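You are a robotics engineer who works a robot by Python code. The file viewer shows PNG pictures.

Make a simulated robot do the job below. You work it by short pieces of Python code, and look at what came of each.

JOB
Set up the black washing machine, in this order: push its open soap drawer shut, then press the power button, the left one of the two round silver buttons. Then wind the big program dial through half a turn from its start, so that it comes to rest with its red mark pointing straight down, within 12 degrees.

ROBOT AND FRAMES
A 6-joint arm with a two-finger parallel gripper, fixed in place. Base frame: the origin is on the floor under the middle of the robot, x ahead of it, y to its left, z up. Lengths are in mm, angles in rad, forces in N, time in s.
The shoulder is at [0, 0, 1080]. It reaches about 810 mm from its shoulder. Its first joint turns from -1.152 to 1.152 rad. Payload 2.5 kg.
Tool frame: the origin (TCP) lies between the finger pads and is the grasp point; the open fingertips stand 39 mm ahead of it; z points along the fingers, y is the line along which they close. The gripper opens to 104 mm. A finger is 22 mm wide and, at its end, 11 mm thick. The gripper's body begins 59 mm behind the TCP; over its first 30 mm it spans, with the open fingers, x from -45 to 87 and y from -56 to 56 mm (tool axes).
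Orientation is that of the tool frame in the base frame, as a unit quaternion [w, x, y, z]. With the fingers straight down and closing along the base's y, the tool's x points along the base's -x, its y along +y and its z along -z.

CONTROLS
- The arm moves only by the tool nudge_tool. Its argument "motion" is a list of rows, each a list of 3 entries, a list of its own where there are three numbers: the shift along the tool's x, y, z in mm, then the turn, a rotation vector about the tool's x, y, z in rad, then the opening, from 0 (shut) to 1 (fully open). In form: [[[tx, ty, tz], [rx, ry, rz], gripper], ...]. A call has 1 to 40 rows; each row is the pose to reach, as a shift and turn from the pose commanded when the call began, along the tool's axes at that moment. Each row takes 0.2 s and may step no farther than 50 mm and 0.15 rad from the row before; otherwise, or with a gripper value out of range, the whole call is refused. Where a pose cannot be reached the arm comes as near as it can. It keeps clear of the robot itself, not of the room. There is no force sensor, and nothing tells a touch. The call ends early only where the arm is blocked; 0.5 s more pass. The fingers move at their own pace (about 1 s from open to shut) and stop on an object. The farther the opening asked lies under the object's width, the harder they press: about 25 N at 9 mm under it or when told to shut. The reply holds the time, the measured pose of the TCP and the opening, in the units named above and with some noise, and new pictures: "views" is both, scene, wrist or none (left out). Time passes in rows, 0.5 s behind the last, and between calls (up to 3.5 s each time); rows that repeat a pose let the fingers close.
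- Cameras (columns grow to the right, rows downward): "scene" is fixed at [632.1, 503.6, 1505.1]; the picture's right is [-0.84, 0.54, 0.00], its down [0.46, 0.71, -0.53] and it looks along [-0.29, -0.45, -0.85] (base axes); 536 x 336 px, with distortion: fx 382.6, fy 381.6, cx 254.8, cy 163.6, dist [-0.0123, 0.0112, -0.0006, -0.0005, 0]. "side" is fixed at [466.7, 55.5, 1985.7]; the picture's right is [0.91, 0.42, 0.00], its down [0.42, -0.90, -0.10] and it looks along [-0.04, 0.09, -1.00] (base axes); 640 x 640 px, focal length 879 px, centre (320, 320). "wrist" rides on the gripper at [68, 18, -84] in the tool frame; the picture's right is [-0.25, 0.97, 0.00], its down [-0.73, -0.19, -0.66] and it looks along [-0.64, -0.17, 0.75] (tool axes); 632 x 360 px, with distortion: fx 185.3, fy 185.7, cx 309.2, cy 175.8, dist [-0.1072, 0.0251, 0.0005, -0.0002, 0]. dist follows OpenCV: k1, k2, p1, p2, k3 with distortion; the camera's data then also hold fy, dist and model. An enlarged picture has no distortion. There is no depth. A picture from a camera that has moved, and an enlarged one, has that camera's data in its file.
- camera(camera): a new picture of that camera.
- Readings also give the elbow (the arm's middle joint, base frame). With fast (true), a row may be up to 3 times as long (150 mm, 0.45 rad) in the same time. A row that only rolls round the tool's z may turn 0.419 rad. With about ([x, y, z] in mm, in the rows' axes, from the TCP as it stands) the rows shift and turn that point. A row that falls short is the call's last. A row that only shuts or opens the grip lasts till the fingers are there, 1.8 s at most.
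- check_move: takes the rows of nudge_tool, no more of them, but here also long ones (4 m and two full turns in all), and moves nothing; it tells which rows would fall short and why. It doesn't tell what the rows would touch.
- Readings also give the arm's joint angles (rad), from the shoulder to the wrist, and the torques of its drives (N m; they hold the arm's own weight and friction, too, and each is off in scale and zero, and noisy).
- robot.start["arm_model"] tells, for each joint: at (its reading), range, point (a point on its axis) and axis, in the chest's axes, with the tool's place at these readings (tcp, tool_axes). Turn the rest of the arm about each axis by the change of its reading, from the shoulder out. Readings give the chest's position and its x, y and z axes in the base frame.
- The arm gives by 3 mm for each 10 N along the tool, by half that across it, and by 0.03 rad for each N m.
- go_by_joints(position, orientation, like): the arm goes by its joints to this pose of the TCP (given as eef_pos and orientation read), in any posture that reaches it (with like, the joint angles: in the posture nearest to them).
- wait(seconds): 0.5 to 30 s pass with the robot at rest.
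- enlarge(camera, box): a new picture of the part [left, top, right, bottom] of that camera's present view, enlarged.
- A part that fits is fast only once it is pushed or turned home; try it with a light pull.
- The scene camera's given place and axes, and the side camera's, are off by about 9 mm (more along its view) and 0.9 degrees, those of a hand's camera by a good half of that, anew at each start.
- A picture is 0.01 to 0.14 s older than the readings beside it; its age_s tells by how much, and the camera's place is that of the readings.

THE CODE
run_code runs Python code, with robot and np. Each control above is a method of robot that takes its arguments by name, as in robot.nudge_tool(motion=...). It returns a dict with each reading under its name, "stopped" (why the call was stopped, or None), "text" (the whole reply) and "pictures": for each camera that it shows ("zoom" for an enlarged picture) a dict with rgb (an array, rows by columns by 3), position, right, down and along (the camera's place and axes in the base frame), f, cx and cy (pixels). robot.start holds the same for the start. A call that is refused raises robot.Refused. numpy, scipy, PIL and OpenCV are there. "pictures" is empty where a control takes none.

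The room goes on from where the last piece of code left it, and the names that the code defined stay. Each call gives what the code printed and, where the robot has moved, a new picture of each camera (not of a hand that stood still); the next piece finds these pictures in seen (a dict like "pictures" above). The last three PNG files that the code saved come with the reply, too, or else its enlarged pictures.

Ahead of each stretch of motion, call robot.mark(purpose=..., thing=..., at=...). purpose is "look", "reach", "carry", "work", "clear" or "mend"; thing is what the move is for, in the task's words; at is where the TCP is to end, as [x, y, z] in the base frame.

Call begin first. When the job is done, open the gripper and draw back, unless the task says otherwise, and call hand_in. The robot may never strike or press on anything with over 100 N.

Request:
begin()

```text
The code runs in /workdir/runs/start0.
t: 0.0
eef_pos: [450.6, 51.4, 973.3]
orientation: [0.0, -0.001, 1.0, 0.0]
finger_gap: 104.0
joint angles: [-0.113, 0.653, 0.0, 1.578, -0.286, 1.065, -0.173]
joint torques: [-1.11, -10.45, -0.8, -5.07, 0.04, 0.1, 0.24]
elbow: [220.0, 22.9, 1324.8]
chest position: [-0.5, -0.1, 1079.9]
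chest axes: [[1.0, -0.0002, 0.0], [0.0002, 1.0, 0.0], [0.0, 0.0, 1.0]]
at 0 s; pictures: scene, wrist, side
```

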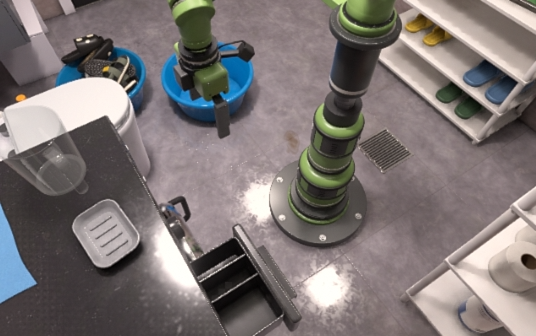

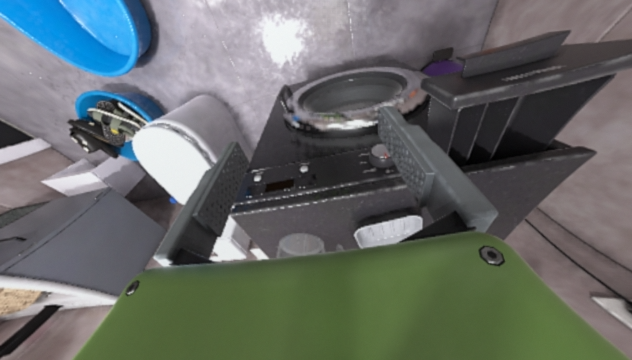

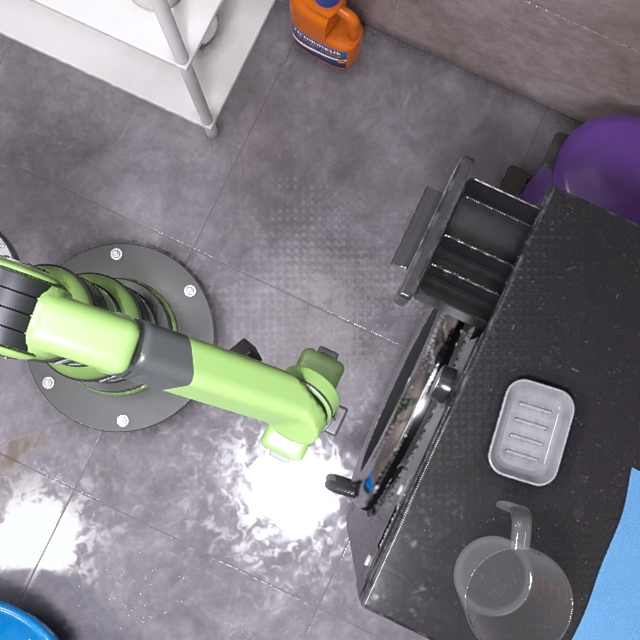

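```python
import json
s=robot.start
print({k:v for k,v in s.items() if k not in('pictures','text')})
for k,p in s['pictures'].items(): print(k,{a:b for a,b in p.items() if a!='rgb'})
from PIL import Image
def save(p,name): Image.fromarray(p['rgb']).save(name)
z1=robot.enlarge(camera='wrist',box=[220,110,420,240])['pictures']['zoom']
z2=robot.enlarge(camera='side',box=[360,130,600,370])['pictures']['zoom']
z3=robot.enlarge(camera='side',box=[300,330,560,620])['pictures']['zoom']
for i,z in enumerate([z1,z2,z3]): print({a:b for a,b in z.items() if a!='rgb'},z['rgb'].shape); save(z,f'z{i+1}.png')
```

```text
{'stopped': None, 't': 0.0, 'eef_pos': [450.6, 51.4, 973.3], 'orientation': [0.0, -0.001, 1.0, 0.0], 'finger_gap': 104.0, 'joint angles': [-0.113, 0.653, 0.0, 1.578, -0.286, 1.065, -0.173], 'joint torques': [-1.11, -10.45, -0.8, -5.07, 0.04, 0.1, 0.24], 'elbow': [220.0, 22.9, 1324.8], 'chest position': [-0.5, -0.1, 1079.9], 'chest axes': [[1.0, -0.0002, 0.0], [0.0002, 1.0, 0.0], [0.0, 0.0, 1.0]], 'arm_model': {'at': [-0.1138, 0.65328, 0.0, 1.57725, -0.28606, 1.06517, -0.17349], 'range': [[-1.11701, 1.11701], [-1.46608, 2.05949], [0.0, 0.0], [0.03491, 2.56563], [-2.86234, 2.86234], [-2.86234, 2.86234], [-3.00197, 3.00197]], 'point': [[0.0, 0.0, -115.0], [0.0, 0.0, 0.0], [59.8, 6.8, 78.6], [220.9, 25.2, 245.4], [305.4, 34.9, 214.1], [449.5, 51.3, 101.5], [449.5, 51.4, 37.5]], 'axis': [[0.0, 0.0, -1.0], [-0.1135, 0.9935, 0.0], [0.0, 0.0, 0.0], [-0.1135, 0.9935, 0.0], [0.785, 0.0897, -0.6129], [0.1496, 0.8532, -0.4996], [0.0005, 0.0005, -1.0]], 'slides': [False, False, False, False, False, False, False], 'tcp': [449.6, 51.5, -107.0], 'tool_axes': [[-1.0, -0.0002, -0.0005], [-0.0002, 1.0, 0.0005], [0.0005, 0.0005, -1.0]]}}
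scene {'position': array([ 632.1,  503.6, 1505.1]), 'right': array([-0.8407,  0.5416,  0.    ]), 'down': array([ 0.4579,  0.7108, -0.5339]), 'along': array([-0.2891, -0.4488, -0.8456]), 'f': 382.6, 'cx': 254.8, 'cy': 163.6, 'fy': 381.6, 'dist': array([-0.0123,  0.0112, -0.0006, -0.0005,  0.    ]), 'model': 'radial', 'age_s': 0.03}
wrist {'position': array([ 382.2,   69.9, 1057.6]), 'right': array([0.2525, 0.9676, 0.0012]), 'down': array([ 0.729 , -0.1911,  0.6573]), 'along': array([ 0.6362, -0.165 , -0.7537]), 'f': 185.3, 'cx': 309.2, 'cy': 175.8, 'fy': 185.7, 'dist': array([-0.1072,  0.0251,  0.0005, -0.0002,  0.    ]), 'model': 'radial', 'age_s': 0.04}
side {'position': array([ 466.7,   55.5, 1985.7]), 'right': array([0.9059, 0.4234, 0.    ]), 'down': array([ 0.4214, -0.9017, -0.0965]), 'along': array([-0.0409,  0.0874, -0.9953]), 'f': 879.2, 'cx': 320.0, 'cy': 320.0, 'age_s': 0.044}
{'position': array([ 382.2,   69.9, 1057.6]), 'right': array([0.2525, 0.9676, 0.0012]), 'down': array([ 0.729 , -0.1911,  0.6573]), 'along': array([ 0.6362, -0.165 , -0.7537]), 'f': 485.3, 'cx': 284.5, 'cy': 181.2, 'age_s': 0.04} (357, 632, 3)
{'position': array([ 466.7,   55.5, 1985.7]), 'right': array([0.9059, 0.4234, 0.    ]), 'down': array([ 0.4214, -0.9017, -0.0965]), 'along': array([-0.0409,  0.0874, -0.9953]), 'f': 2344.5, 'cx': -106.7, 'cy': 506.7, 'age_s': 0.044} (640, 640, 3)
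{'position': array([ 466.7,   55.5, 1985.7]), 'right': array([0.9059, 0.4234, 0.    ]), 'down': array([ 0.4214, -0.9017, -0.0965]), 'along': array([-0.0409,  0.0874, -0.9953]), 'f': 1940.3, 'cx': 77.2, 'cy': -22.1, 'age_s': 0.044} (640, 640, 3)
at 0 s; pictures: z1.png, z2.png, z3.png
```

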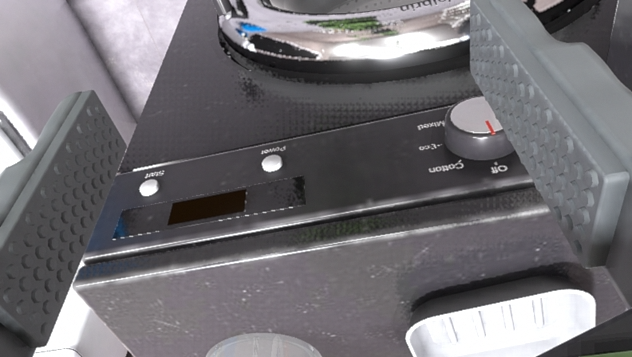

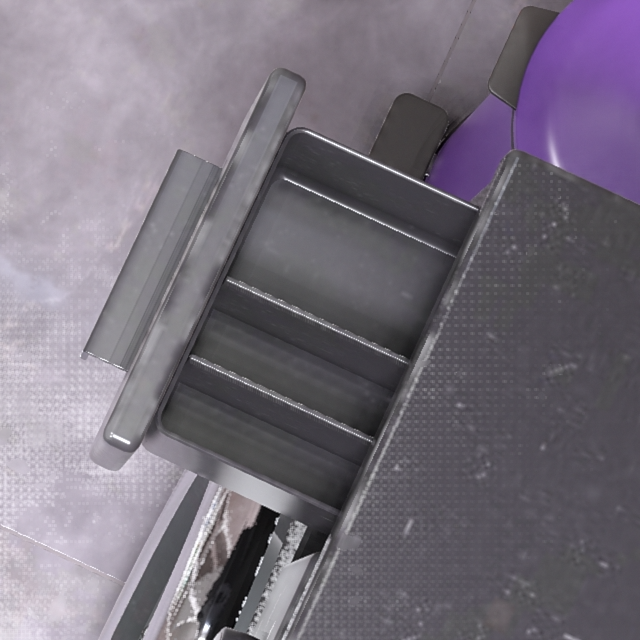

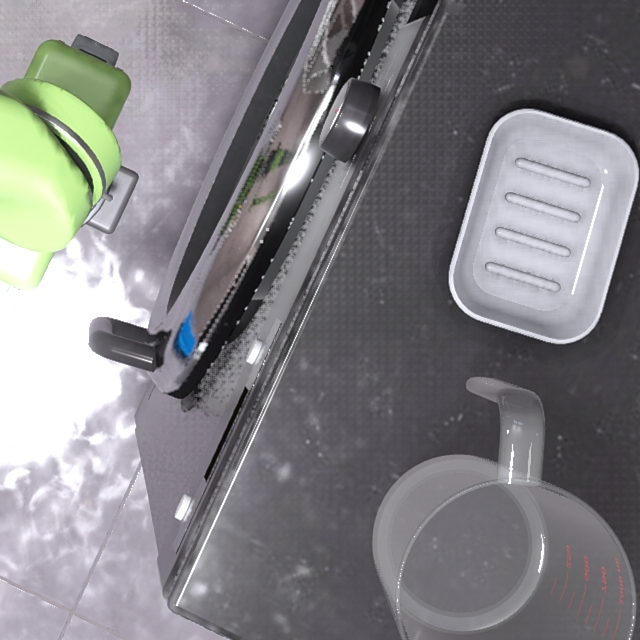

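```python
import cv2
from scipy.spatial.transform import Rotation as Rot
np.set_printoptions(precision=3,suppress=True)
def ray(p,u,v):
    if 'dist' in p and p.get('dist') is not None:
        K=np.array([[p['f'],0,p['cx']],[0,p.get('fy',p['f']),p['cy']],[0,0,1]])
        xy=cv2.undistortPointsIter(np.array([[[u,v]]],float),K,np.array(p['dist']),None,None,(3,100,1e-9))[0,0]
    else: xy=[(u-p['cx'])/p['f'],(v-p['cy'])/p['f']]
    d=p['right']*xy[0]+p['down']*xy[1]+p['along']
    return np.array(p['position']),d/np.linalg.norm(d)
def proj(p,X):
    d=np.array(X,float)-p['position']; c=np.array([d@p['right'],d@p['down'],d@p['along']])
    if 'dist' in p:
        K=np.array([[p['f'],0,p['cx']],[0,p.get('fy',p['f']),p['cy']],[0,0,1]])
        return cv2.projectPoints(c[None],np.zeros(3),np.zeros(3),K,np.array(p['dist']))[0][0,0]
    return np.array([p['cx']+p['f']*c[0]/c[2],p['cy']+p['f']*c[1]/c[2]])
def tri(*obs):
    A=np.zeros((3,3));b=np.zeros(3);rs=[ray(*o) for o in obs]
    for o,d in rs:
        M=np.eye(3)-np.outer(d,d);A+=M;b+=M@o
    X=np.linalg.solve(A,b)
    return X,[round(float(np.linalg.norm(np.cross(X-o,d))),1) for o,d in rs]
def onplane(p,u,v,ax,val):
    o,d=ray(p,u,v); return o+d*(val-o[ax])/d[ax]
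print('power',tri((z1,272,162),(z3,254,352)))
print('start',tri((z1,149,187),(z3,183,507)))
print('corner',tri((z1,77,284),(z3,170,606)))
z4=robot.enlarge(camera='wrist',box=[400,10,632,180])['pictures']['zoom']
z5=robot.enlarge(camera='scene',box=[140,190,330,336])['pictures']['zoom']
z6=robot.enlarge(camera='wrist',box=[340,120,440,180])['pictures']['zoom']
for i,z in enumerate([z4,z5,z6]): print({a:b for a,b in z.items() if a!='rgb'},z['rgb'].shape); save(z,f'z{i+4}.png')
```

```text
power (array([616.251,  -1.937, 753.604]), [0.8, 0.8])
start (array([ 615.392, -107.665,  754.69 ]), [0.0, 0.0])
corner (array([ 622.203, -149.182,  840.842]), [1.0, 1.0])
{'position': array([ 382.2,   69.9, 1057.6]), 'right': array([0.253, 0.968, 0.001]), 'down': array([ 0.729, -0.191,  0.657]), 'along': array([ 0.636, -0.165, -0.754]), 'f': 347.2, 'cx': -96.2, 'cy': 348.9, 'age_s': 0.04} (357, 632, 3)
{'position': array([ 632.1,  503.6, 1505.1]), 'right': array([-0.841,  0.542,  0.   ]), 'down': array([ 0.458,  0.711, -0.534]), 'along': array([-0.289, -0.449, -0.846]), 'f': 863.8, 'cx': 312.6, 'cy': -59.8, 'age_s': 0.03} (332, 536, 3)
{'position': array([ 382.2,   69.9, 1057.6]), 'right': array([0.253, 0.968, 0.001]), 'down': array([ 0.729, -0.191,  0.657]), 'along': array([ 0.636, -0.165, -0.754]), 'f': 1037.9, 'cx': -160.7, 'cy': 332.7, 'age_s': 0.04} (357, 632, 3)
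at 0 s; pictures: z4.png, z5.png, z6.png
```

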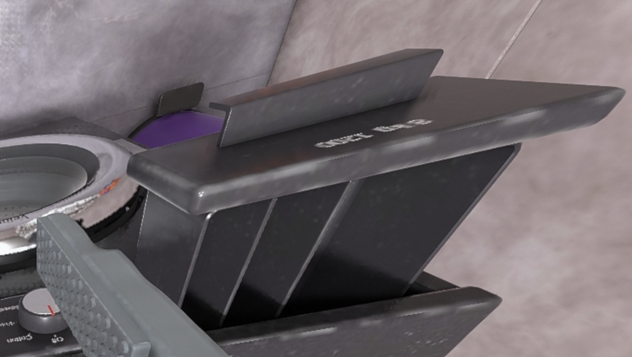

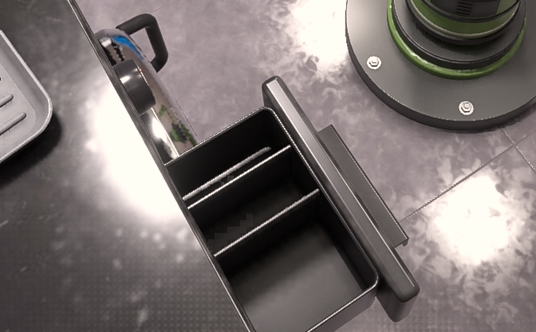

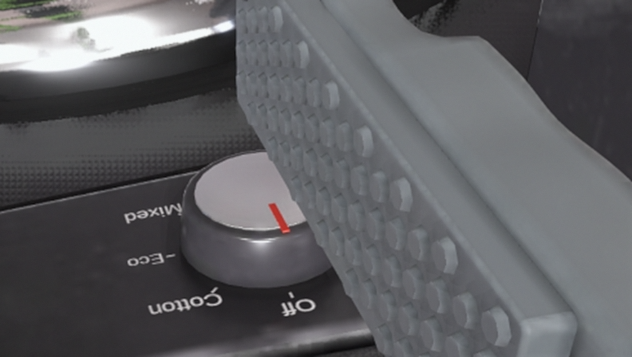

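```python
print('drawer front top R',tri((z2,118,440),(z4,200,197),(z5,272,83)))
print('drawer front top L',tri((z2,287,78),(z4,620,94),(z5,408,293)))
print('machine corner L',tri((z2,515,155),(z4,499,299)))
print('divider1 front',tri((z2,190,357),(z4,275,199),(z5,291,146)))
print('divider2 front',tri((z2,226,280),(z4,355,181),(z5,319,190)))
print('divider1 back',tri((z2,375,441),(z4,222,325),(z5,189,208)))
print('divider2 back',tri((z2,409,363),(z4,277,314),(z5,215,255)))
print('lip front R top?',tri((z2,84,356),(z4,211,104)), tri((z2,84,356),(z4,226,106)))
print('lip front L top?',tri((z2,179,151),(z4,442,50)), tri((z2,179,151),(z4,410,49)))
print('lip root R',tri((z2,126,369),(z4,219,147)))
print('lip root L',tri((z2,219,168),(z4,418,96)))
print('lip scene',tri((z2,84,356),(z5,332,126)),tri((z2,179,151),(z5,409,243)))
print('dial face',tri((z3,338,120),(z6,255,192)))
for x in (590,595,600,605): print(x,onplane(z6,255,192,0,x),onplane(z3,338,120,0,x))
```

```text
drawer front top R (array([505.091, 239.36 , 817.798]), [3.4, 1.8, 1.9])
drawer front top L (array([504.787, 441.149, 823.407]), [2.8, 5.3, 2.5])
machine corner L (array([622.799, 445.349, 847.904]), [2.2, 2.2])
divider1 front (array([520.829, 293.274, 813.29 ]), [2.8, 0.9, 2.6])
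divider2 front (array([520.842, 336.793, 815.06 ]), [3.0, 1.2, 2.1])
divider1 back (array([620.668, 291.279, 819.778]), [3.0, 5.4, 8.3])
divider2 back (array([620.749, 333.895, 818.722]), [2.3, 5.7, 7.8])
lip front R top? (array([472.526, 281.968, 744.082]), [1.5, 1.5]) (array([471.667, 278.843, 763.499]), [2.4, 2.4])
lip front L top? (array([471.833, 398.622, 768.01 ]), [1.9, 1.9]) (array([472.569, 405.355, 743.302]), [1.3, 1.3])
lip root R (array([495.913, 280.567, 766.97 ]), [0.8, 0.8])
lip root L (array([495.412, 398.627, 769.584]), [1.2, 1.2])
lip scene (array([471.103, 280.625, 754.421]), [3.0, 3.0]) (array([472.294, 401.996, 756.455]), [1.6, 1.6])
dial face (array([601.566, 152.738, 769.105]), [2.4, 2.4])
590 [590.    150.757 783.468] [590.    141.882 879.492]
595 [595.    152.703 776.872] [595.    145.385 834.633]
600 [600.    154.648 770.276] [600.    148.888 789.775]
605 [605.    156.594 763.68 ] [605.    152.391 744.917]
at 0 s; pictures: none, as the robot has not moved
```

```python
from scipy.optimize import least_squares
am=robot.start['arm_model']
CH=np.array([0,0,1080.])
def fk(q,full=False):
    R=np.eye(3);t=np.zeros(3);pts=[]
    for i in range(7):
        a=np.array(am['axis'][i],float);p=np.array(am['point'][i],float)
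        pts.append(R@p+t+CH)
        if np.linalg.norm(a)<.1: continue
        Ri=Rot.from_rotvec(a/np.linalg.norm(a)*(q[i]-am['at'][i])).as_matrix()
        t=t+R@(p-Ri@p);R=R@Ri
    P=R@np.array(am['tcp'])+t+CH; M=R@np.array(am['tool_axes']).T
    return (P,M,pts) if full else (P,M)
idx=[0,1,3,4,5,6]
lo=np.array(am['range'])[idx,0];hi=np.array(am['range'])[idx,1]
def ik(P,M,q0):
    def f(x):
        q=np.zeros(7);q[idx]=x;p,m=fk(q)
        return np.r_[p-P,200*Rot.from_matrix(m@M.T).as_rotvec()]
    r=least_squares(f,np.clip(np.array(q0)[idx],lo+1e-3,hi-1e-3),bounds=(lo,hi))
    q=np.zeros(7);q[idx]=r.x
    return q,round(float(np.linalg.norm(r.fun)),2)
H=np.array([[0,0,-1],[0,1,0],[1,0,0]],float).T  # columns: tool x,y,z ; fingers along +x, camera below
def ori(roll=0,pitch=0,yaw=0):
    return Rot.from_euler('z',yaw).as_matrix()@Rot.from_euler('y',pitch).as_matrix()@H@Rot.from_euler('z',roll).as_matrix()
q0=np.array(robot.start['joint angles'])
for name,P,rolls in [('pre',[400,340,757],[0,-1.57,1.57,3.14]),('end',[545,340,757],[0,-1.57,1.57]),('power',[578,-2,754],[0,-1.57,1.57]),('dial',[578,152,770],[-1.57,0,1.57,3.14])]:
    for r in rolls:
        print(name,r,ik(np.array(P,float),ori(r),[-.5,1,0,1.3,0,-1,0]),ik(np.array(P,float),ori(r),[-.5,1,0,1.3,-2.3,1,2]))
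```

```text
pre 0 (array([-1.058,  1.668,  0.   ,  1.335,  1.632, -1.816,  0.449]), 0.0) (array([-1.058,  1.668,  0.   ,  1.335, -2.65 ,  1.817,  2.451]), 0.0)
pre -1.57 (array([-1.058,  1.668,  0.   ,  1.335,  1.632, -1.816, -1.121]), 0.0) (array([-1.058,  1.668,  0.   ,  1.335, -2.65 ,  1.817,  0.881]), 0.0)
pre 1.57 (array([-1.058,  1.668,  0.   ,  1.335,  1.632, -1.816,  2.019]), 0.0) (array([-1.117,  2.059,  0.   ,  0.149, -2.193,  1.817,  3.002]), 97.7)
pre 3.14 (array([-1.058,  1.668,  0.   ,  1.335,  1.632, -1.816, -2.694]), 0.0) (array([-1.058,  1.668,  0.   ,  1.335, -2.65 ,  1.817, -0.693]), 0.0)
end 0 (array([-0.79 ,  1.819,  0.   ,  0.769,  1.273, -1.411, -0.011]), 0.0) (array([-0.791,  1.819,  0.   ,  0.769, -2.673,  1.411,  2.325]), 0.0)
end -1.57 (array([-0.79 ,  1.819,  0.   ,  0.77 ,  1.273, -1.411, -1.581]), 0.0) (array([-0.791,  1.819,  0.   ,  0.769, -2.673,  1.411,  0.755]), 0.0)
end 1.57 (array([-0.79 ,  1.819,  0.   ,  0.769,  1.273, -1.41 ,  1.559]), 0.0) (array([-0.858,  2.032,  0.   ,  0.035, -1.999,  1.252,  3.002]), 78.06)
power 0 (array([ 0.006,  1.664,  0.   ,  1.417,  0.569, -1.827,  0.575]), 0.0) (array([-0.258,  1.615,  0.   ,  1.286, -2.862,  1.461,  2.533]), 92.14)
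power -1.57 (array([ 0.006,  1.664,  0.   ,  1.417,  0.569, -1.827, -0.995]), 0.0) (array([-0.258,  1.615,  0.   ,  1.286, -2.862,  1.461,  0.963]), 92.14)
power 1.57 (array([ 0.005,  1.664,  0.   ,  1.417,  0.569, -1.827,  2.145]), 0.0) (array([ 0.005,  1.664,  0.   ,  1.417,  0.569, -1.827,  2.145]), 0.0)
dial -1.57 (array([-0.39 ,  1.634,  0.   ,  1.34 ,  0.912, -1.699, -1.117]), 0.0) (array([-0.497,  1.624,  0.   ,  1.229, -2.862,  1.517,  0.933]), 43.52)
dial 0 (array([-0.39 ,  1.634,  0.   ,  1.34 ,  0.912, -1.699,  0.453]), 0.0) (array([-0.497,  1.624,  0.   ,  1.229, -2.862,  1.517,  2.503]), 43.52)
dial 1.57 (array([-0.39 ,  1.634,  0.   ,  1.34 ,  0.912, -1.699,  2.023]), 0.0) (array([-0.582,  2.059,  0.   ,  0.035, -2.066,  1.246,  3.002]), 129.83)
dial 3.14 (array([-0.39 ,  1.634,  0.   ,  1.34 ,  0.912, -1.699, -2.69 ]), 0.0) (array([-0.497,  1.624,  0.   ,  1.229, -2.862,  1.517, -0.641]), 43.5)
at 0 s; pictures: none, as the robot has not moved
```

```python
M0=ori(-np.pi/2)
def quat(M): x,y,z,w=Rot.from_matrix(M).as_quat(); return [w,x,y,z]
def boxd(P,l,h): return np.linalg.norm(np.maximum(0,np.maximum(np.array(l)-P,P-np.array(h))),axis=-1)
hand=np.array([[x,y,39] for x in(-11,11) for y in(-63,63)]+[[x,y,z] for x in(-45,100) for y in(-60,60) for z in(-59,-120)],float)
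for Ppre in ([385,335,775],[370,320,790]):
    qp,e=ik(np.array(Ppre,float),M0,[-1,1.6,0,1.3,1.6,-1.8,-1.1]);print(qp,e)
    for s_ in np.linspace(0,1,13):
        q=q0+(qp-q0)*s_;P,M,pts=fk(q,True);W=hand@M.T+P
        print(round(s_,2),P,M[:,2],'drawer',boxd(W,[470,235,730],[620,445,825]).min().round(),'body',boxd(W,[560,-150,0],[1200,450,850]).min().round())
print(M0,quat(M0))
```

```text
[-1.086  1.603  0.     1.455  1.676 -1.857 -1.055] 0.0
0.0 [449.437  51.118 972.954] [ 0.  0. -1.] drawer 163.0 body 130.0
0.08 [477.495 106.527 941.43 ] [ 0.123  0.085 -0.989] drawer 104.0 body 76.0
0.17 [499.093 160.341 913.572] [ 0.242  0.161 -0.957] drawer 55.0 body 33.0
0.25 [514.357 209.474 888.801] [ 0.357  0.22  -0.908] drawer 28.0 body 4.0
0.33 [523.461 251.621 866.418] [ 0.47   0.253 -0.846] drawer 2.0 body 0.0
0.42 [526.49  285.36  845.915] [ 0.577  0.257 -0.775] drawer 0.0 body 0.0
0.5 [523.438 310.174 827.184] [ 0.679  0.236 -0.696] drawer 0.0 body 0.0
0.58 [514.275 326.408 810.553] [ 0.77   0.192 -0.608] drawer 0.0 body 0.0
0.67 [499.058 335.177 796.655] [ 0.849  0.135 -0.51 ] drawer 0.0 body 0.0
0.75 [478.018 338.228 786.146] [ 0.914  0.075 -0.399] drawer 0.0 body 21.0
0.83 [451.577 337.73  779.367] [ 0.961  0.025 -0.275] drawer 0.0 body 54.0
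0.92 [420.334 335.971 776.024] [ 0.99  -0.003 -0.14 ] drawer 5.0 body 92.0
1.0 [385. 335. 775.] [1. 0. 0.] drawer 48.0 body 136.0
[-1.103  1.548  0.     1.592  1.718 -1.91  -0.957] 0.0
0.0 [449.437  51.118 972.954] [ 0.  0. -1.] drawer 163.0 body 130.0
0.08 [474.61  106.936 940.983] [ 0.12   0.086 -0.989] drawer 103.0 body 78.0
0.17 [493.354 160.49  912.826] [ 0.236  0.161 -0.958] drawer 54.0 body 37.0
0.25 [505.957 208.625 887.861] [ 0.35   0.217 -0.911] drawer 27.0 body 7.0
0.33 [512.7   249.054 865.396] [ 0.461  0.246 -0.853] drawer 2.0 body 0.0
0.42 [513.735 280.468 845.01 ] [ 0.568  0.245 -0.785] drawer 0.0 body 0.0
0.5 [509.086 302.545 826.756] [ 0.67   0.217 -0.71 ] drawer 0.0 body 0.0
0.58 [498.748 315.903 811.163] [ 0.763  0.168 -0.624] drawer 0.0 body 0.0
0.67 [482.803 322.001 799.029] [ 0.844  0.107 -0.526] drawer 0.0 body 14.0
0.75 [461.497 322.965 791.065] [ 0.91   0.047 -0.413] drawer 0.0 body 38.0
0.83 [435.238 321.326 787.483] [ 0.959  0.001 -0.284] drawer 0.0 body 70.0
0.92 [404.546 319.632 787.666] [ 0.989 -0.018 -0.144] drawer 24.0 body 108.0
1.0 [370. 320. 790.] [1. 0. 0.] drawer 61.0 body 151.0
[[ 0.  0.  1.]
 [-1.  0.  0.]
 [-0. -1.  0.]] [np.float64(0.5000000000000001), np.float64(-0.5), np.float64(0.5000000000000001), np.float64(-0.5)]
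at 0 s; pictures: none, as the robot has not moved
```

```python
def clear(q):
    P,M=fk(q);W=hand@M.T+P
    return min(boxd(W,[470,235,730],[620,445,825]).min(),boxd(W,[595,-150,0],[1200,450,850]).min(),boxd(W,[530,-100,0],[1200,400,700]).min(),boxd(W,[660,-150,0],[1200,450,1050]).min())
res=[]
for x in (360,380,400):
  for y in (200,240,280):
    for z in (820,860,900):
      for pitch in (0.2,0.45):
        for yaw in (0,0.25):
          P=np.array([x,y,z],float);qp,e=ik(P,ori(-np.pi/2,pitch,yaw),[-.8,1.3,0,1.6,1.2,-1.4,-1.1])
          if e>.1 or qp[5]>0: continue
          qs=[q0+(qp-q0)*s_ for s_ in np.linspace(0,1,13)]
          c=min(clear(q) for q in qs);Ps=np.array([fk(q)[0] for q in qs])
          L=np.linalg.norm(np.diff(Ps,axis=0),axis=1).sum()+np.linalg.norm(P-[405,340,757])
          res.append((round(L),round(c),x,y,z,pitch,yaw,qp))
for r in sorted([r for r in res if r[1]>45],key=lambda r:r[0])[:14]: print(r)
```

```text
(465, 46, 360, 240, 900, 0.45, 0.25, array([-0.826,  0.907,  0.   ,  2.386,  0.973, -1.483, -1.054]))
(489, 47, 360, 200, 900, 0.45, 0, array([-0.859,  0.907,  0.   ,  2.383,  1.228, -1.446, -1.036]))
at 0 s; pictures: none, as the robot has not moved
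```

```python
def Mq(o): return Rot.from_quat([o[1],o[2],o[3],o[0]]).as_matrix()
cur=[np.array([450.,51.4,973.]),Mq(robot.start['orientation'])]
def rows_from(poses,base=None):
    P0,R0=base or cur
    return [[(R0.T@(P-P0)).round(2).tolist(),Rot.from_matrix(R0.T@M).as_rotvec().round(4).tolist(),float(g)] for P,M,g in poses]
qpre,_=ik(np.array([405.,340,757]),M0,[-1,1.6,0,1.3,1.6,-1.8,-1.1])
qvia=np.array([-0.826,0.907,0,2.386,0.973,-1.483,-1.054])
print(qpre)
from scipy.interpolate import CubicSpline
cs=CubicSpline([0,.65,1],[q0,qvia*.7+.3*(q0*.3+qpre*.7),qpre])
poses=[]
for s_ in np.linspace(0,1,21)[1:]:
    q=cs(s_);P,M=fk(q);poses.append((P,M,1-s_));print(round(s_,2),P,q,clear(q).round())
rows=rows_from(poses+[(np.array([540.,340,757]),M0,0),(np.array([500.,340,757]),M0,0),(np.array([520.,150,757]),M0,0),(np.array([540.,0,757]),M0,0)])
r=robot.check_move(motion=rows);print(r['text']);print({k:v for k,v in r.items() if k!='text'})
```

```text
[-1.046  1.67   0.     1.323  1.617 -1.808 -1.133]
0.05 [442.097  83.751 947.822] [-0.178  0.648  0.     1.707 -0.182  0.813 -0.262] 125.0
0.1 [433.43  113.59  927.431] [-0.241  0.648  0.     1.821 -0.078  0.572 -0.346] 97.0
0.15 [424.591 139.606 911.468] [-0.303  0.654  0.     1.92   0.024  0.343 -0.426] 83.0
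0.2 [416.561 161.488 899.399] [-0.362  0.667  0.     2.004  0.126  0.125 -0.502] 81.0
0.25 [410.022 179.495 890.599] [-0.419  0.685  0.     2.073  0.226 -0.081 -0.573] 84.0
0.3 [405.339 194.273 884.43 ] [-0.475  0.709  0.     2.127  0.325 -0.276 -0.64 ] 81.0
0.35 [402.595 206.67  880.26 ] [-0.528  0.739  0.     2.167  0.424 -0.46  -0.703] 71.0
0.4 [401.654 217.584 877.467] [-0.58   0.775  0.     2.191  0.522 -0.632 -0.762] 66.0
0.45 [402.229 227.838 875.429] [-0.629  0.817  0.     2.201  0.618 -0.793 -0.816] 66.0
0.5 [403.942 238.096 873.526] [-0.677  0.865  0.     2.195  0.714 -0.942 -0.867] 66.0
0.55 [406.376 248.813 871.146] [-0.723  0.919  0.     2.175  0.809 -1.08  -0.912] 68.0
0.6 [409.114 260.21  867.703] [-0.766  0.979  0.     2.14   0.902 -1.207 -0.954] 61.0
0.65 [411.764 272.282 862.667] [-0.808  1.044  0.     2.09   0.995 -1.322 -0.991] 51.0
0.7 [413.981 284.814 855.576] [-0.848  1.116  0.     2.025  1.087 -1.426 -1.024] 42.0
0.75 [415.472 297.413 846.064] [-0.886  1.193  0.     1.946  1.178 -1.518 -1.053] 35.0
0.8 [415.993 309.545 833.87 ] [-0.922  1.277  0.     1.851  1.267 -1.599 -1.078] 29.0
0.85 [415.349 320.571 818.845] [-0.956  1.366  0.     1.741  1.356 -1.668 -1.098] 25.0
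0.9 [413.382 329.794 800.954] [-0.988  1.462  0.     1.617  1.444 -1.726 -1.114] 23.0
0.95 [409.965 336.497 780.275] [-1.018  1.563  0.     1.478  1.531 -1.773 -1.126] 25.0
1.0 [405. 340. 757.] [-1.046  1.67   0.     1.323  1.617 -1.808 -1.133] 26.0
every row is in reach
{'stopped': None, 'every row is in reach': '', 'pictures': {}}
at 0 s; pictures: scene, wrist, side
```

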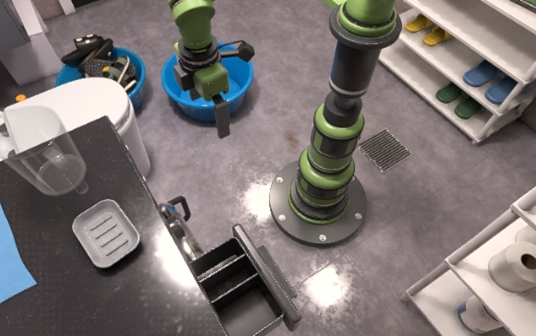

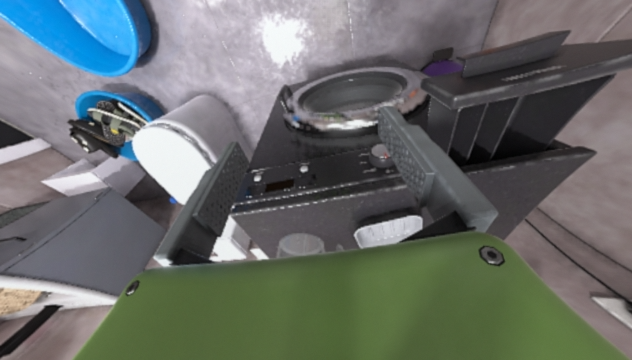

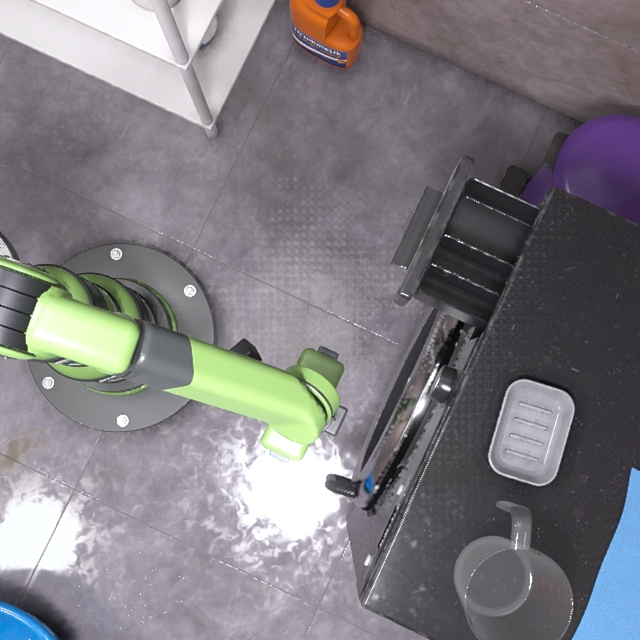

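```python
ss=np.linspace(0,1,401);fr=[fk(cs(s_)) for s_ in ss]
d=[0]+[max(np.linalg.norm(fr[i+1][0]-fr[i][0])/45,Rot.from_matrix(fr[i][1].T@fr[i+1][1]).magnitude()/.14) for i in range(400)]
D=np.cumsum(d);print(D[-1])
N=int(np.ceil(D[-1]))+2
w=np.ones(N);w[0]=w[-1]=.45;w[1]=w[-2]=.85
sk=np.interp(np.cumsum(w)/w.sum()*D[-1],D,ss)
poses=[(*fk(cs(s_)),max(0,1-(i+1)/(N*.6))) for i,s_ in enumerate(sk)]
print([round(float(cs(s_)[5]),2) for s_ in sk])
poses[-1]=(np.array([405.,340,757]),M0,0)
chk=robot.check_move(motion=rows_from(poses+[(np.array([540.,340,757]),M0,0),(np.array([520.,150,757]),M0,0),(np.array([540.,0,757]),M0,0)]));print(chk['text'])
log=[]
def go(poses,views='both',**kw):
    global cur
    r=robot.nudge_tool(motion=rows_from(poses),views=views,**kw)
    cur=[np.array(poses[-1][0],float),poses[-1][1]]
    print({k:v for k,v in r.items() if k in('stopped','t','eef_pos','orientation','finger_gap','joint angles','joint torques')})
    print('pos err',np.array(r['eef_pos'])-cur[0],'rot err',Rot.from_matrix(Mq(r['orientation'])@cur[1].T).as_rotvec())
    log.append(r);return r
if 'every row' in chk['text']:
    robot.mark(purpose='reach',thing='soap drawer',at=[405,340,757])
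    r=go(poses)
```

```text
18.240907325209825
[1.0, 0.88, 0.73, 0.57, 0.4, 0.23, 0.06, -0.11, -0.28, -0.45, -0.61, -0.77, -0.92, -1.06, -1.2, -1.33, -1.46, -1.59, -1.7, -1.78, -1.81]
every row is in reach
{'stopped': None, 't': 4.7, 'eef_pos': [406.6, 339.4, 757.4], 'orientation': [-0.499, 0.499, -0.5, 0.502], 'finger_gap': 0.1, 'joint angles': [-1.047, 1.67, 0.0, 1.319, 1.621, -1.806, -1.138], 'joint torques': [-0.75, -12.06, -0.87, -2.7, -0.22, -0.75, 0.2]}
pos err [ 1.6 -0.6  0.4] rot err [-0.002 -0.002 -0.004]
at 5 s; pictures: scene, wrist, side
```

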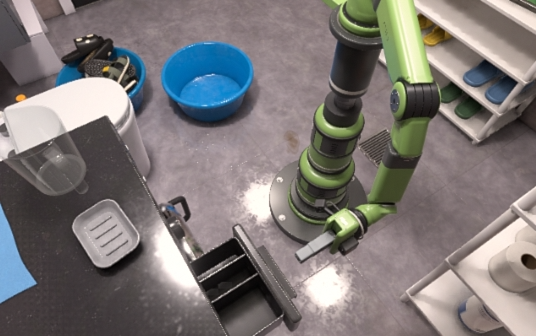

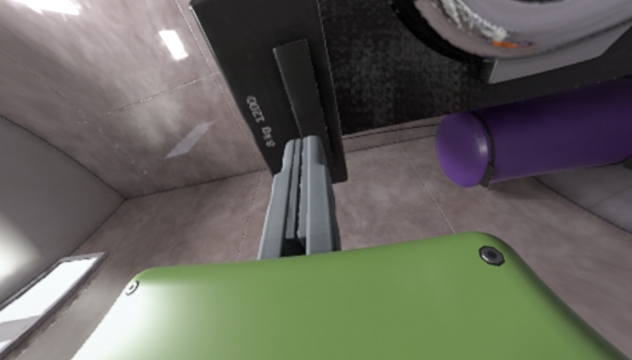

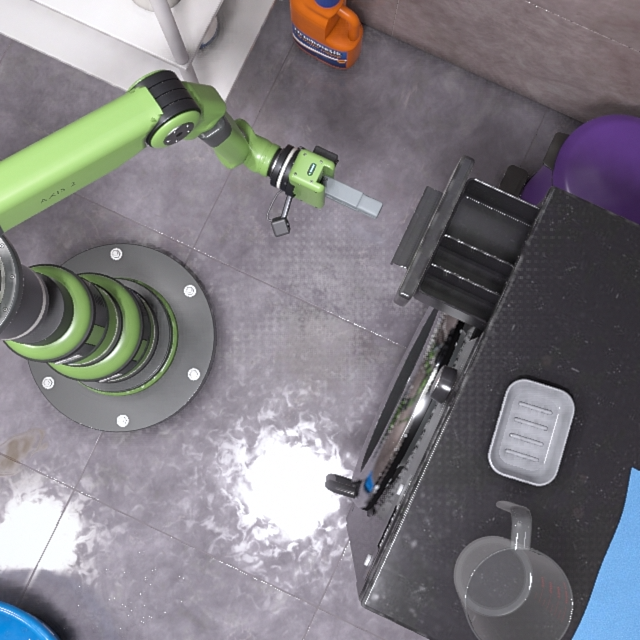

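```python
def Z(cam,box,name=None,gain=None):
    z=robot.enlarge(camera=cam,box=box)['pictures']['zoom']
    if name:
        im=z['rgb']
        if gain: im=(255*(im/255.)**gain).astype(np.uint8)
        Image.fromarray(im).save(name)
    return z
a1=Z('wrist',[170,0,400,200],'a1.png',.6)
a2=Z('side',[340,140,560,340],'a2.png')
a3=Z('scene',[210,210,350,336],'a3.png')
for n,p in(('a1',a1),('a2',a2),('a3',a3)):
    print(n,[proj(p,X).round(1) for X in ([445,328.4,768],[445,350.4,768],[445,328.4,746],[472,280,767],[472,280,744],[497,238,821])])
```

```text
a1 [array([334.9, 239.5]), array([348.4, 279.1]), array([382.7, 227.8]), array([305.9, 104.9]), array([359.4,  87.3]), array([157.3,  19.5])]
a2 [array([140.1, 267.9]), array([159. , 227.4]), array([136.7, 277.2]), array([149. , 381.3]), array([145.3, 388.9]), array([170. , 466.9])]
a3 [array([284.1, 120.7]), array([301.2, 144.9]), array([282.2, 130. ]), array([219.1,  88.2]), array([218.7,  98.5]), array([160.5,  33.7])]
at 5 s; pictures: a1.png, a2.png, a3.png
```

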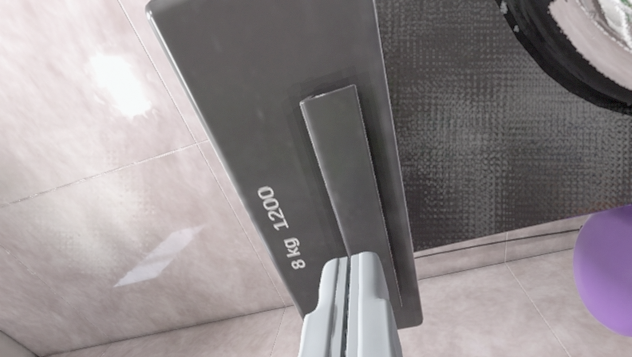

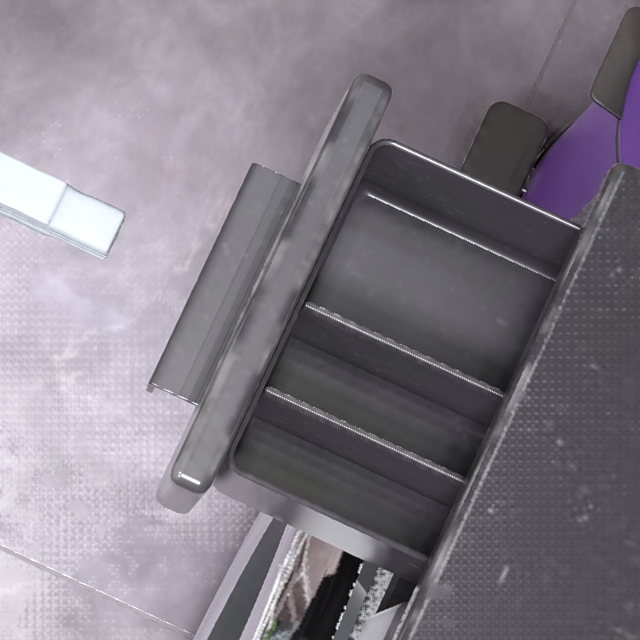

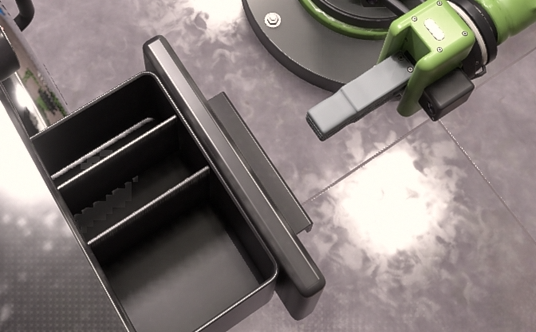

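```python
print('tip near top',tri((a1,325,260),(a2,106,252),(a3,307,115)),tri((a2,106,252),(a3,307,115)))
print('tip far top',tri((a2,125,210),(a3,323,137)))
print('tip wrist on y=328.4',onplane(a1,325,260,1,328.4),onplane(a1,376,251,1,328.4))
print('lip near top',tri((a1,302,101),(z4,226,106)),tri((a1,302,101),(a2,149,387),(a3,223,92)))
print('lip near bottom',tri((a1,356,85),(z4,211,104)))
print('lip far bottom',tri((a1,401,306),(z4,410,49)))
print('drawer near top corner',tri((a1,149,8),(z4,197,192)))
print('drawer far bottom corner',onplane(a1,423,322,0,497))
w0=robot.start['pictures']['wrist']
for uv in [(238,142),(247,157),(379,107),(378,135)]:
    o,d=ray(w0,*uv);print(uv,[ (o+d*(y-o[1])/d[1]).round(1) for y in ([51.4-52] if uv[0]<300 else [51.4+52])])
print(seen['wrist']['position'],seen['wrist']['along'])
```

```text
tip near top (array([427.713, 330.348, 769.623]), [2.4, 2.4, 4.1]) (array([425.659, 331.339, 757.166]), [0.8, 0.8])
tip far top (array([426.061, 352.952, 761.107]), [0.2, 0.2])
tip wrist on y=328.4 [428.131 328.4   771.04 ] [425.809 328.4   749.754]
lip near top (array([468.55 , 277.913, 767.242]), [0.4, 0.4]) (array([471.926, 279.93 , 766.661]), [2.1, 2.7, 4.2])
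lip near bottom (array([470.599, 280.006, 745.827]), [1.3, 1.3])
lip far bottom (array([471.132, 398.035, 747.811]), [2.5, 2.5])
drawer near top corner (array([498.353, 234.382, 822.915]), [0.5, 0.5])
drawer far bottom corner [497.    437.03  733.098]
(238, 142) [array([437.9,  -0.6, 936.1])]
(247, 157) [array([452.9,  -0.6, 935.5])]
(379, 107) [array([436. , 103.4, 939.1])]
(378, 135) [array([460. , 103.4, 934.2])]
[321.2 272.4 741.2] [0.757 0.631 0.167]
at 5 s; pictures: none, as the robot has not moved
```

```python
for uv in [(391,92),(300,290),(209,482),(352,85),(174,472)]: print('plate',uv,onplane(a2,*uv,2,822))
for uv in [(580,231),(554,281),(502,396),(464,481),(429,556)]: print('drawer entry',uv,onplane(a2,*uv,2,815))
for uv in [(614,170),(520,372),(430,575)]: print('top edge',uv,onplane(a2,*uv,2,845))
b1=Z('side',[490,160,570,260],'b1.png',.7)
b2=Z('scene',[270,195,380,275],'b2.png')
```

```text
plate (391, 92) [517.032 441.263 822.   ]
plate (300, 290) [517.112 338.114 822.   ]
plate (209, 482) [516.044 239.037 822.   ]
plate (352, 85) [499.231 436.62  822.   ]
plate (174, 472) [499.592 236.447 822.   ]
drawer entry (580, 231) [624.044 420.417 815.   ]
drawer entry (554, 281) [622.589 393.654 815.   ]
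drawer entry (502, 396) [622.532 334.013 815.   ]
drawer entry (464, 481) [622.671 290.351 815.   ]
drawer entry (429, 556) [622.181 251.773 815.   ]
top edge (614, 170) [622.688 443.456 845.   ]
top edge (520, 372) [621.471 340.327 845.   ]
top edge (430, 575) [622.078 239.125 845.   ]
at 5 s; pictures: b1.png, b2.png
```

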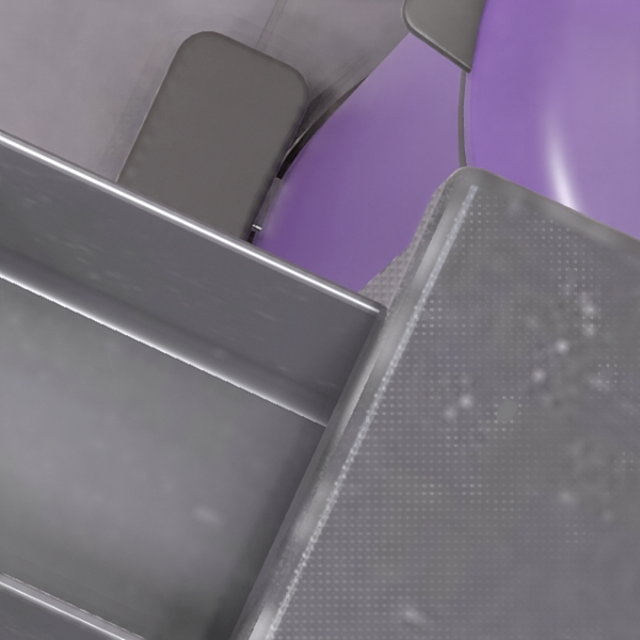

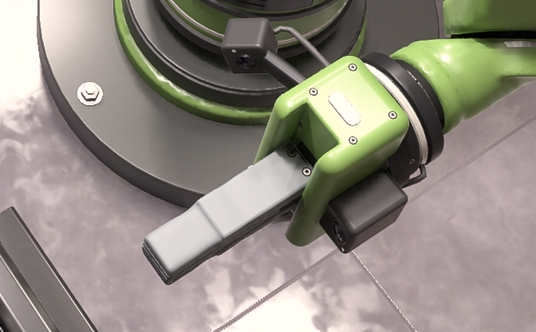

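```python
robot.mark(purpose='work',thing='soap drawer',at=[558,339,757])
xs=[418,434,446,456,469,485,501,517,531,542,550,555,558]
r=go([(np.array([x,339.,757]),M0,0) for x in xs])
c1=Z('side',[440,150,620,350],'c1.png',.8)
c2=Z('wrist',[120,0,480,220],'c2.png',.6)
c3=Z('scene',[150,220,300,336],'c3.png',.8)
```

```text
{'stopped': None, 't': 7.6, 'eef_pos': [556.4, 338.1, 757.8], 'orientation': [0.498, -0.5, 0.501, -0.501], 'finger_gap': 0.1, 'joint angles': [-0.771, 1.845, 0.0, 0.689, 1.257, -1.358, -1.641], 'joint torques': [-0.02, -12.99, -0.78, -5.14, -0.45, -0.85, 0.23]}
pos err [-1.6 -0.9  0.8] rot err [-0.002  0.002 -0.004]
at 8 s; pictures: scene, wrist, side, c1.png, c2.png, c3.png
```

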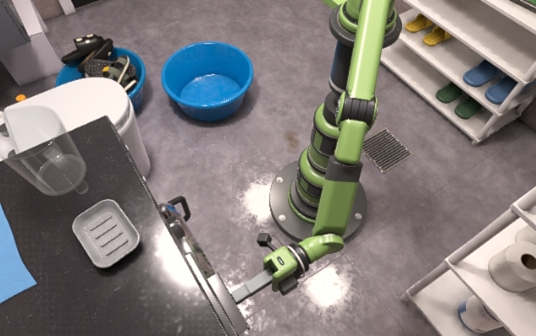

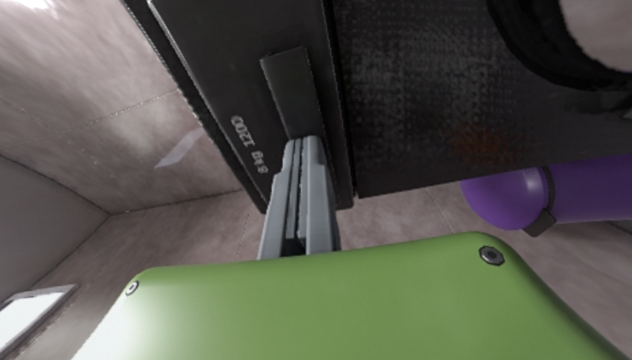

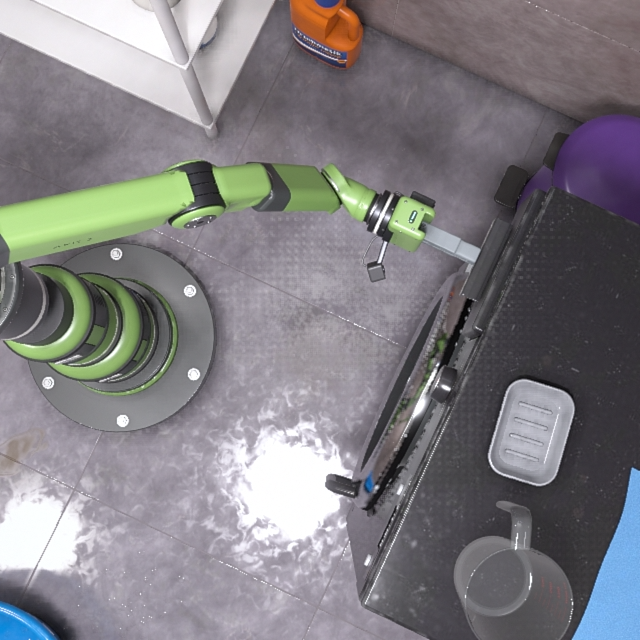

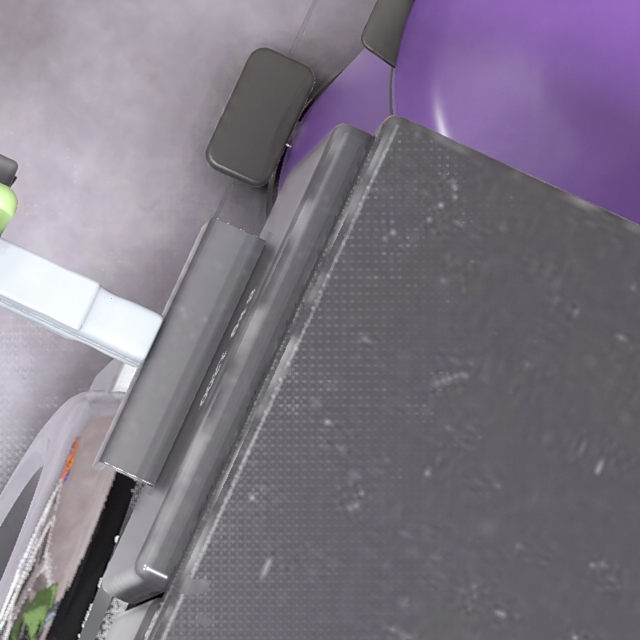

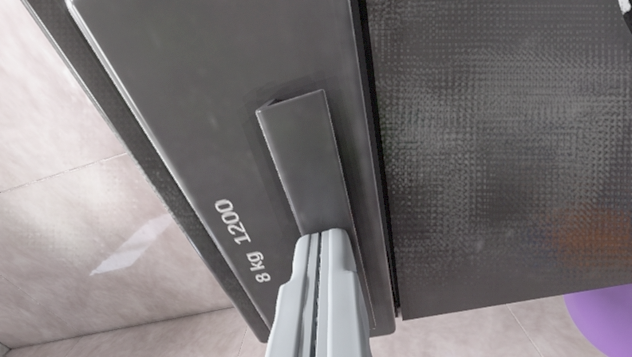

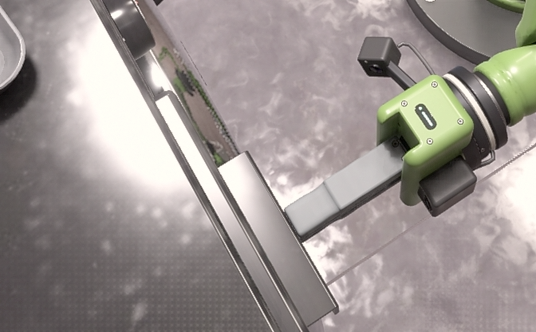

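```python
c4=Z('side',[450,280,530,360],'c4.png',.6)
c5=Z('scene',[180,250,250,310],'c5.png',.6)
c6=Z('side',[500,165,570,235],'c6.png',.6)
for uv in [(331,128),(137,565),(372,140),(170,580)]: print('plate',uv,onplane(c1,*uv,2,822))
print('lip',onplane(c1,212,220,2,767),onplane(a2,254,164,2,767))
```

```text
plate (331, 128) [605.145 439.255 822.   ]
plate (137, 565) [606.552 235.731 822.   ]
plate (372, 140) [622.871 441.85  822.   ]
plate (170, 580) [621.512 235.823 822.   ]
lip [580.839 397.416 767.   ] [473.704 398.646 767.   ]
at 8 s; pictures: c4.png, c5.png, c6.png
```

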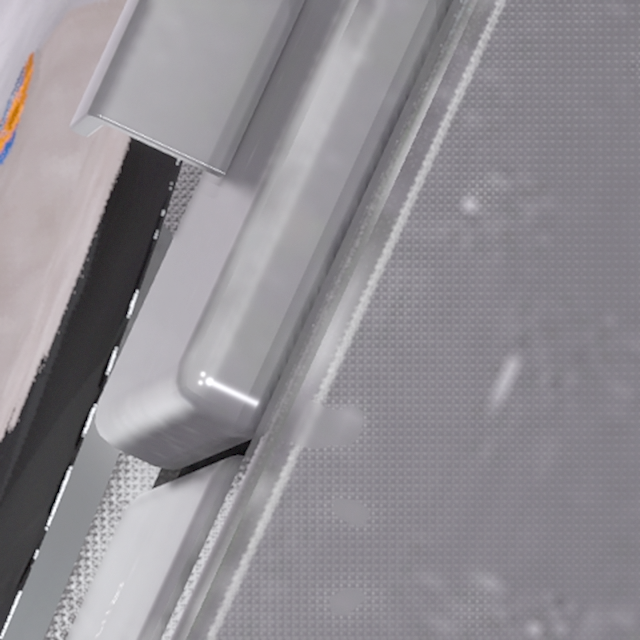

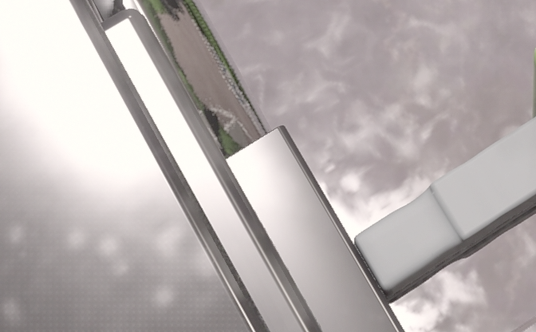

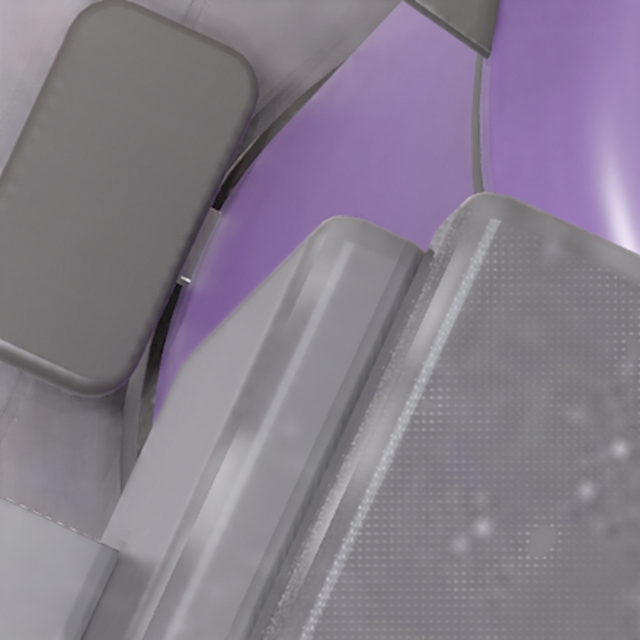

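```python
robot.mark(purpose='work',thing='soap drawer',at=[562,339,757])
r=go([(np.array([x,339.,757]),M0,0) for x in (560.5,562.5)])
c7=Z('side',[450,280,530,360],'c7.png',.6)
```

```text
{'stopped': None, 't': 8.3, 'eef_pos': [562.2, 338.0, 757.0], 'orientation': [0.498, -0.5, 0.501, -0.501], 'finger_gap': 0.1, 'joint angles': [-0.764, 1.859, 0.0, 0.651, 1.25, -1.333, -1.667], 'joint torques': [-0.18, -12.82, -0.89, -5.37, -0.47, -0.82, 0.18]}
pos err [-0.3 -1.   0. ] rot err [-0.002  0.002 -0.004]
at 8 s; pictures: scene, wrist, side, c7.png
```

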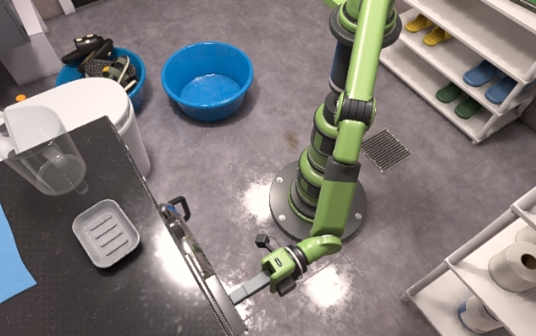

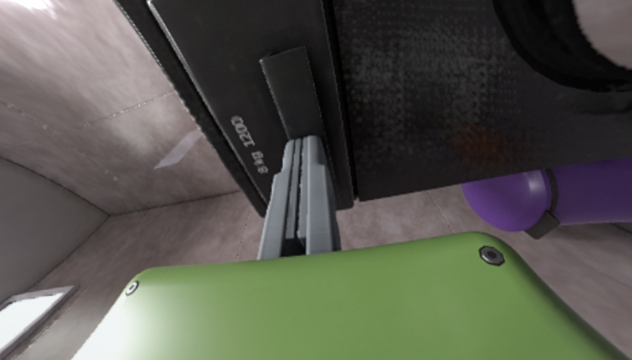

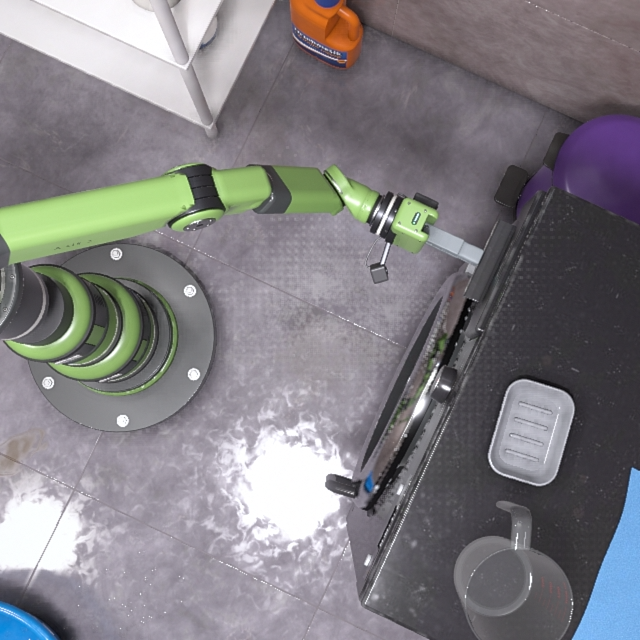

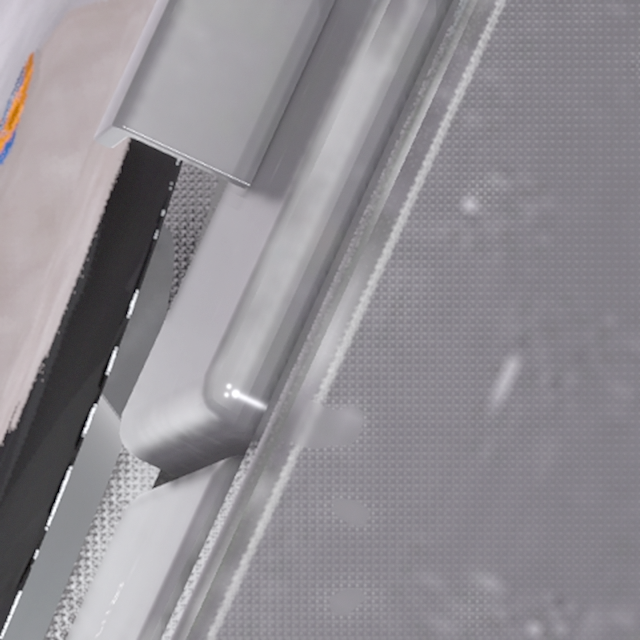

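```python
robot.mark(purpose='work',thing='soap drawer',at=[577,339,757])
r=go([(np.array([x,339.,757]),M0,0) for x in (567,572,576,578)])
c8=Z('side',[450,280,530,360],'c8.png',.6)
c9=Z('wrist',[120,0,480,220],'c9.png',.6)
```

```text
{'stopped': 'stopped in row 4: the arm was blocked; the commanded pose is now the measured one', 't': 9.7, 'eef_pos': [569.2, 338.6, 756.8], 'orientation': [-0.501, 0.497, -0.498, 0.503], 'finger_gap': 0.1, 'joint angles': [-0.756, 1.909, 0.0, 0.538, 1.243, -1.29, -1.73], 'joint torques': [-0.23, -13.66, -0.89, -5.21, -0.47, -0.54, 0.22]}
pos err [-8.8 -0.4 -0.2] rot err [-0.001 -0.009 -0.003]
at 10 s; pictures: scene, wrist, side, c8.png, c9.png
```

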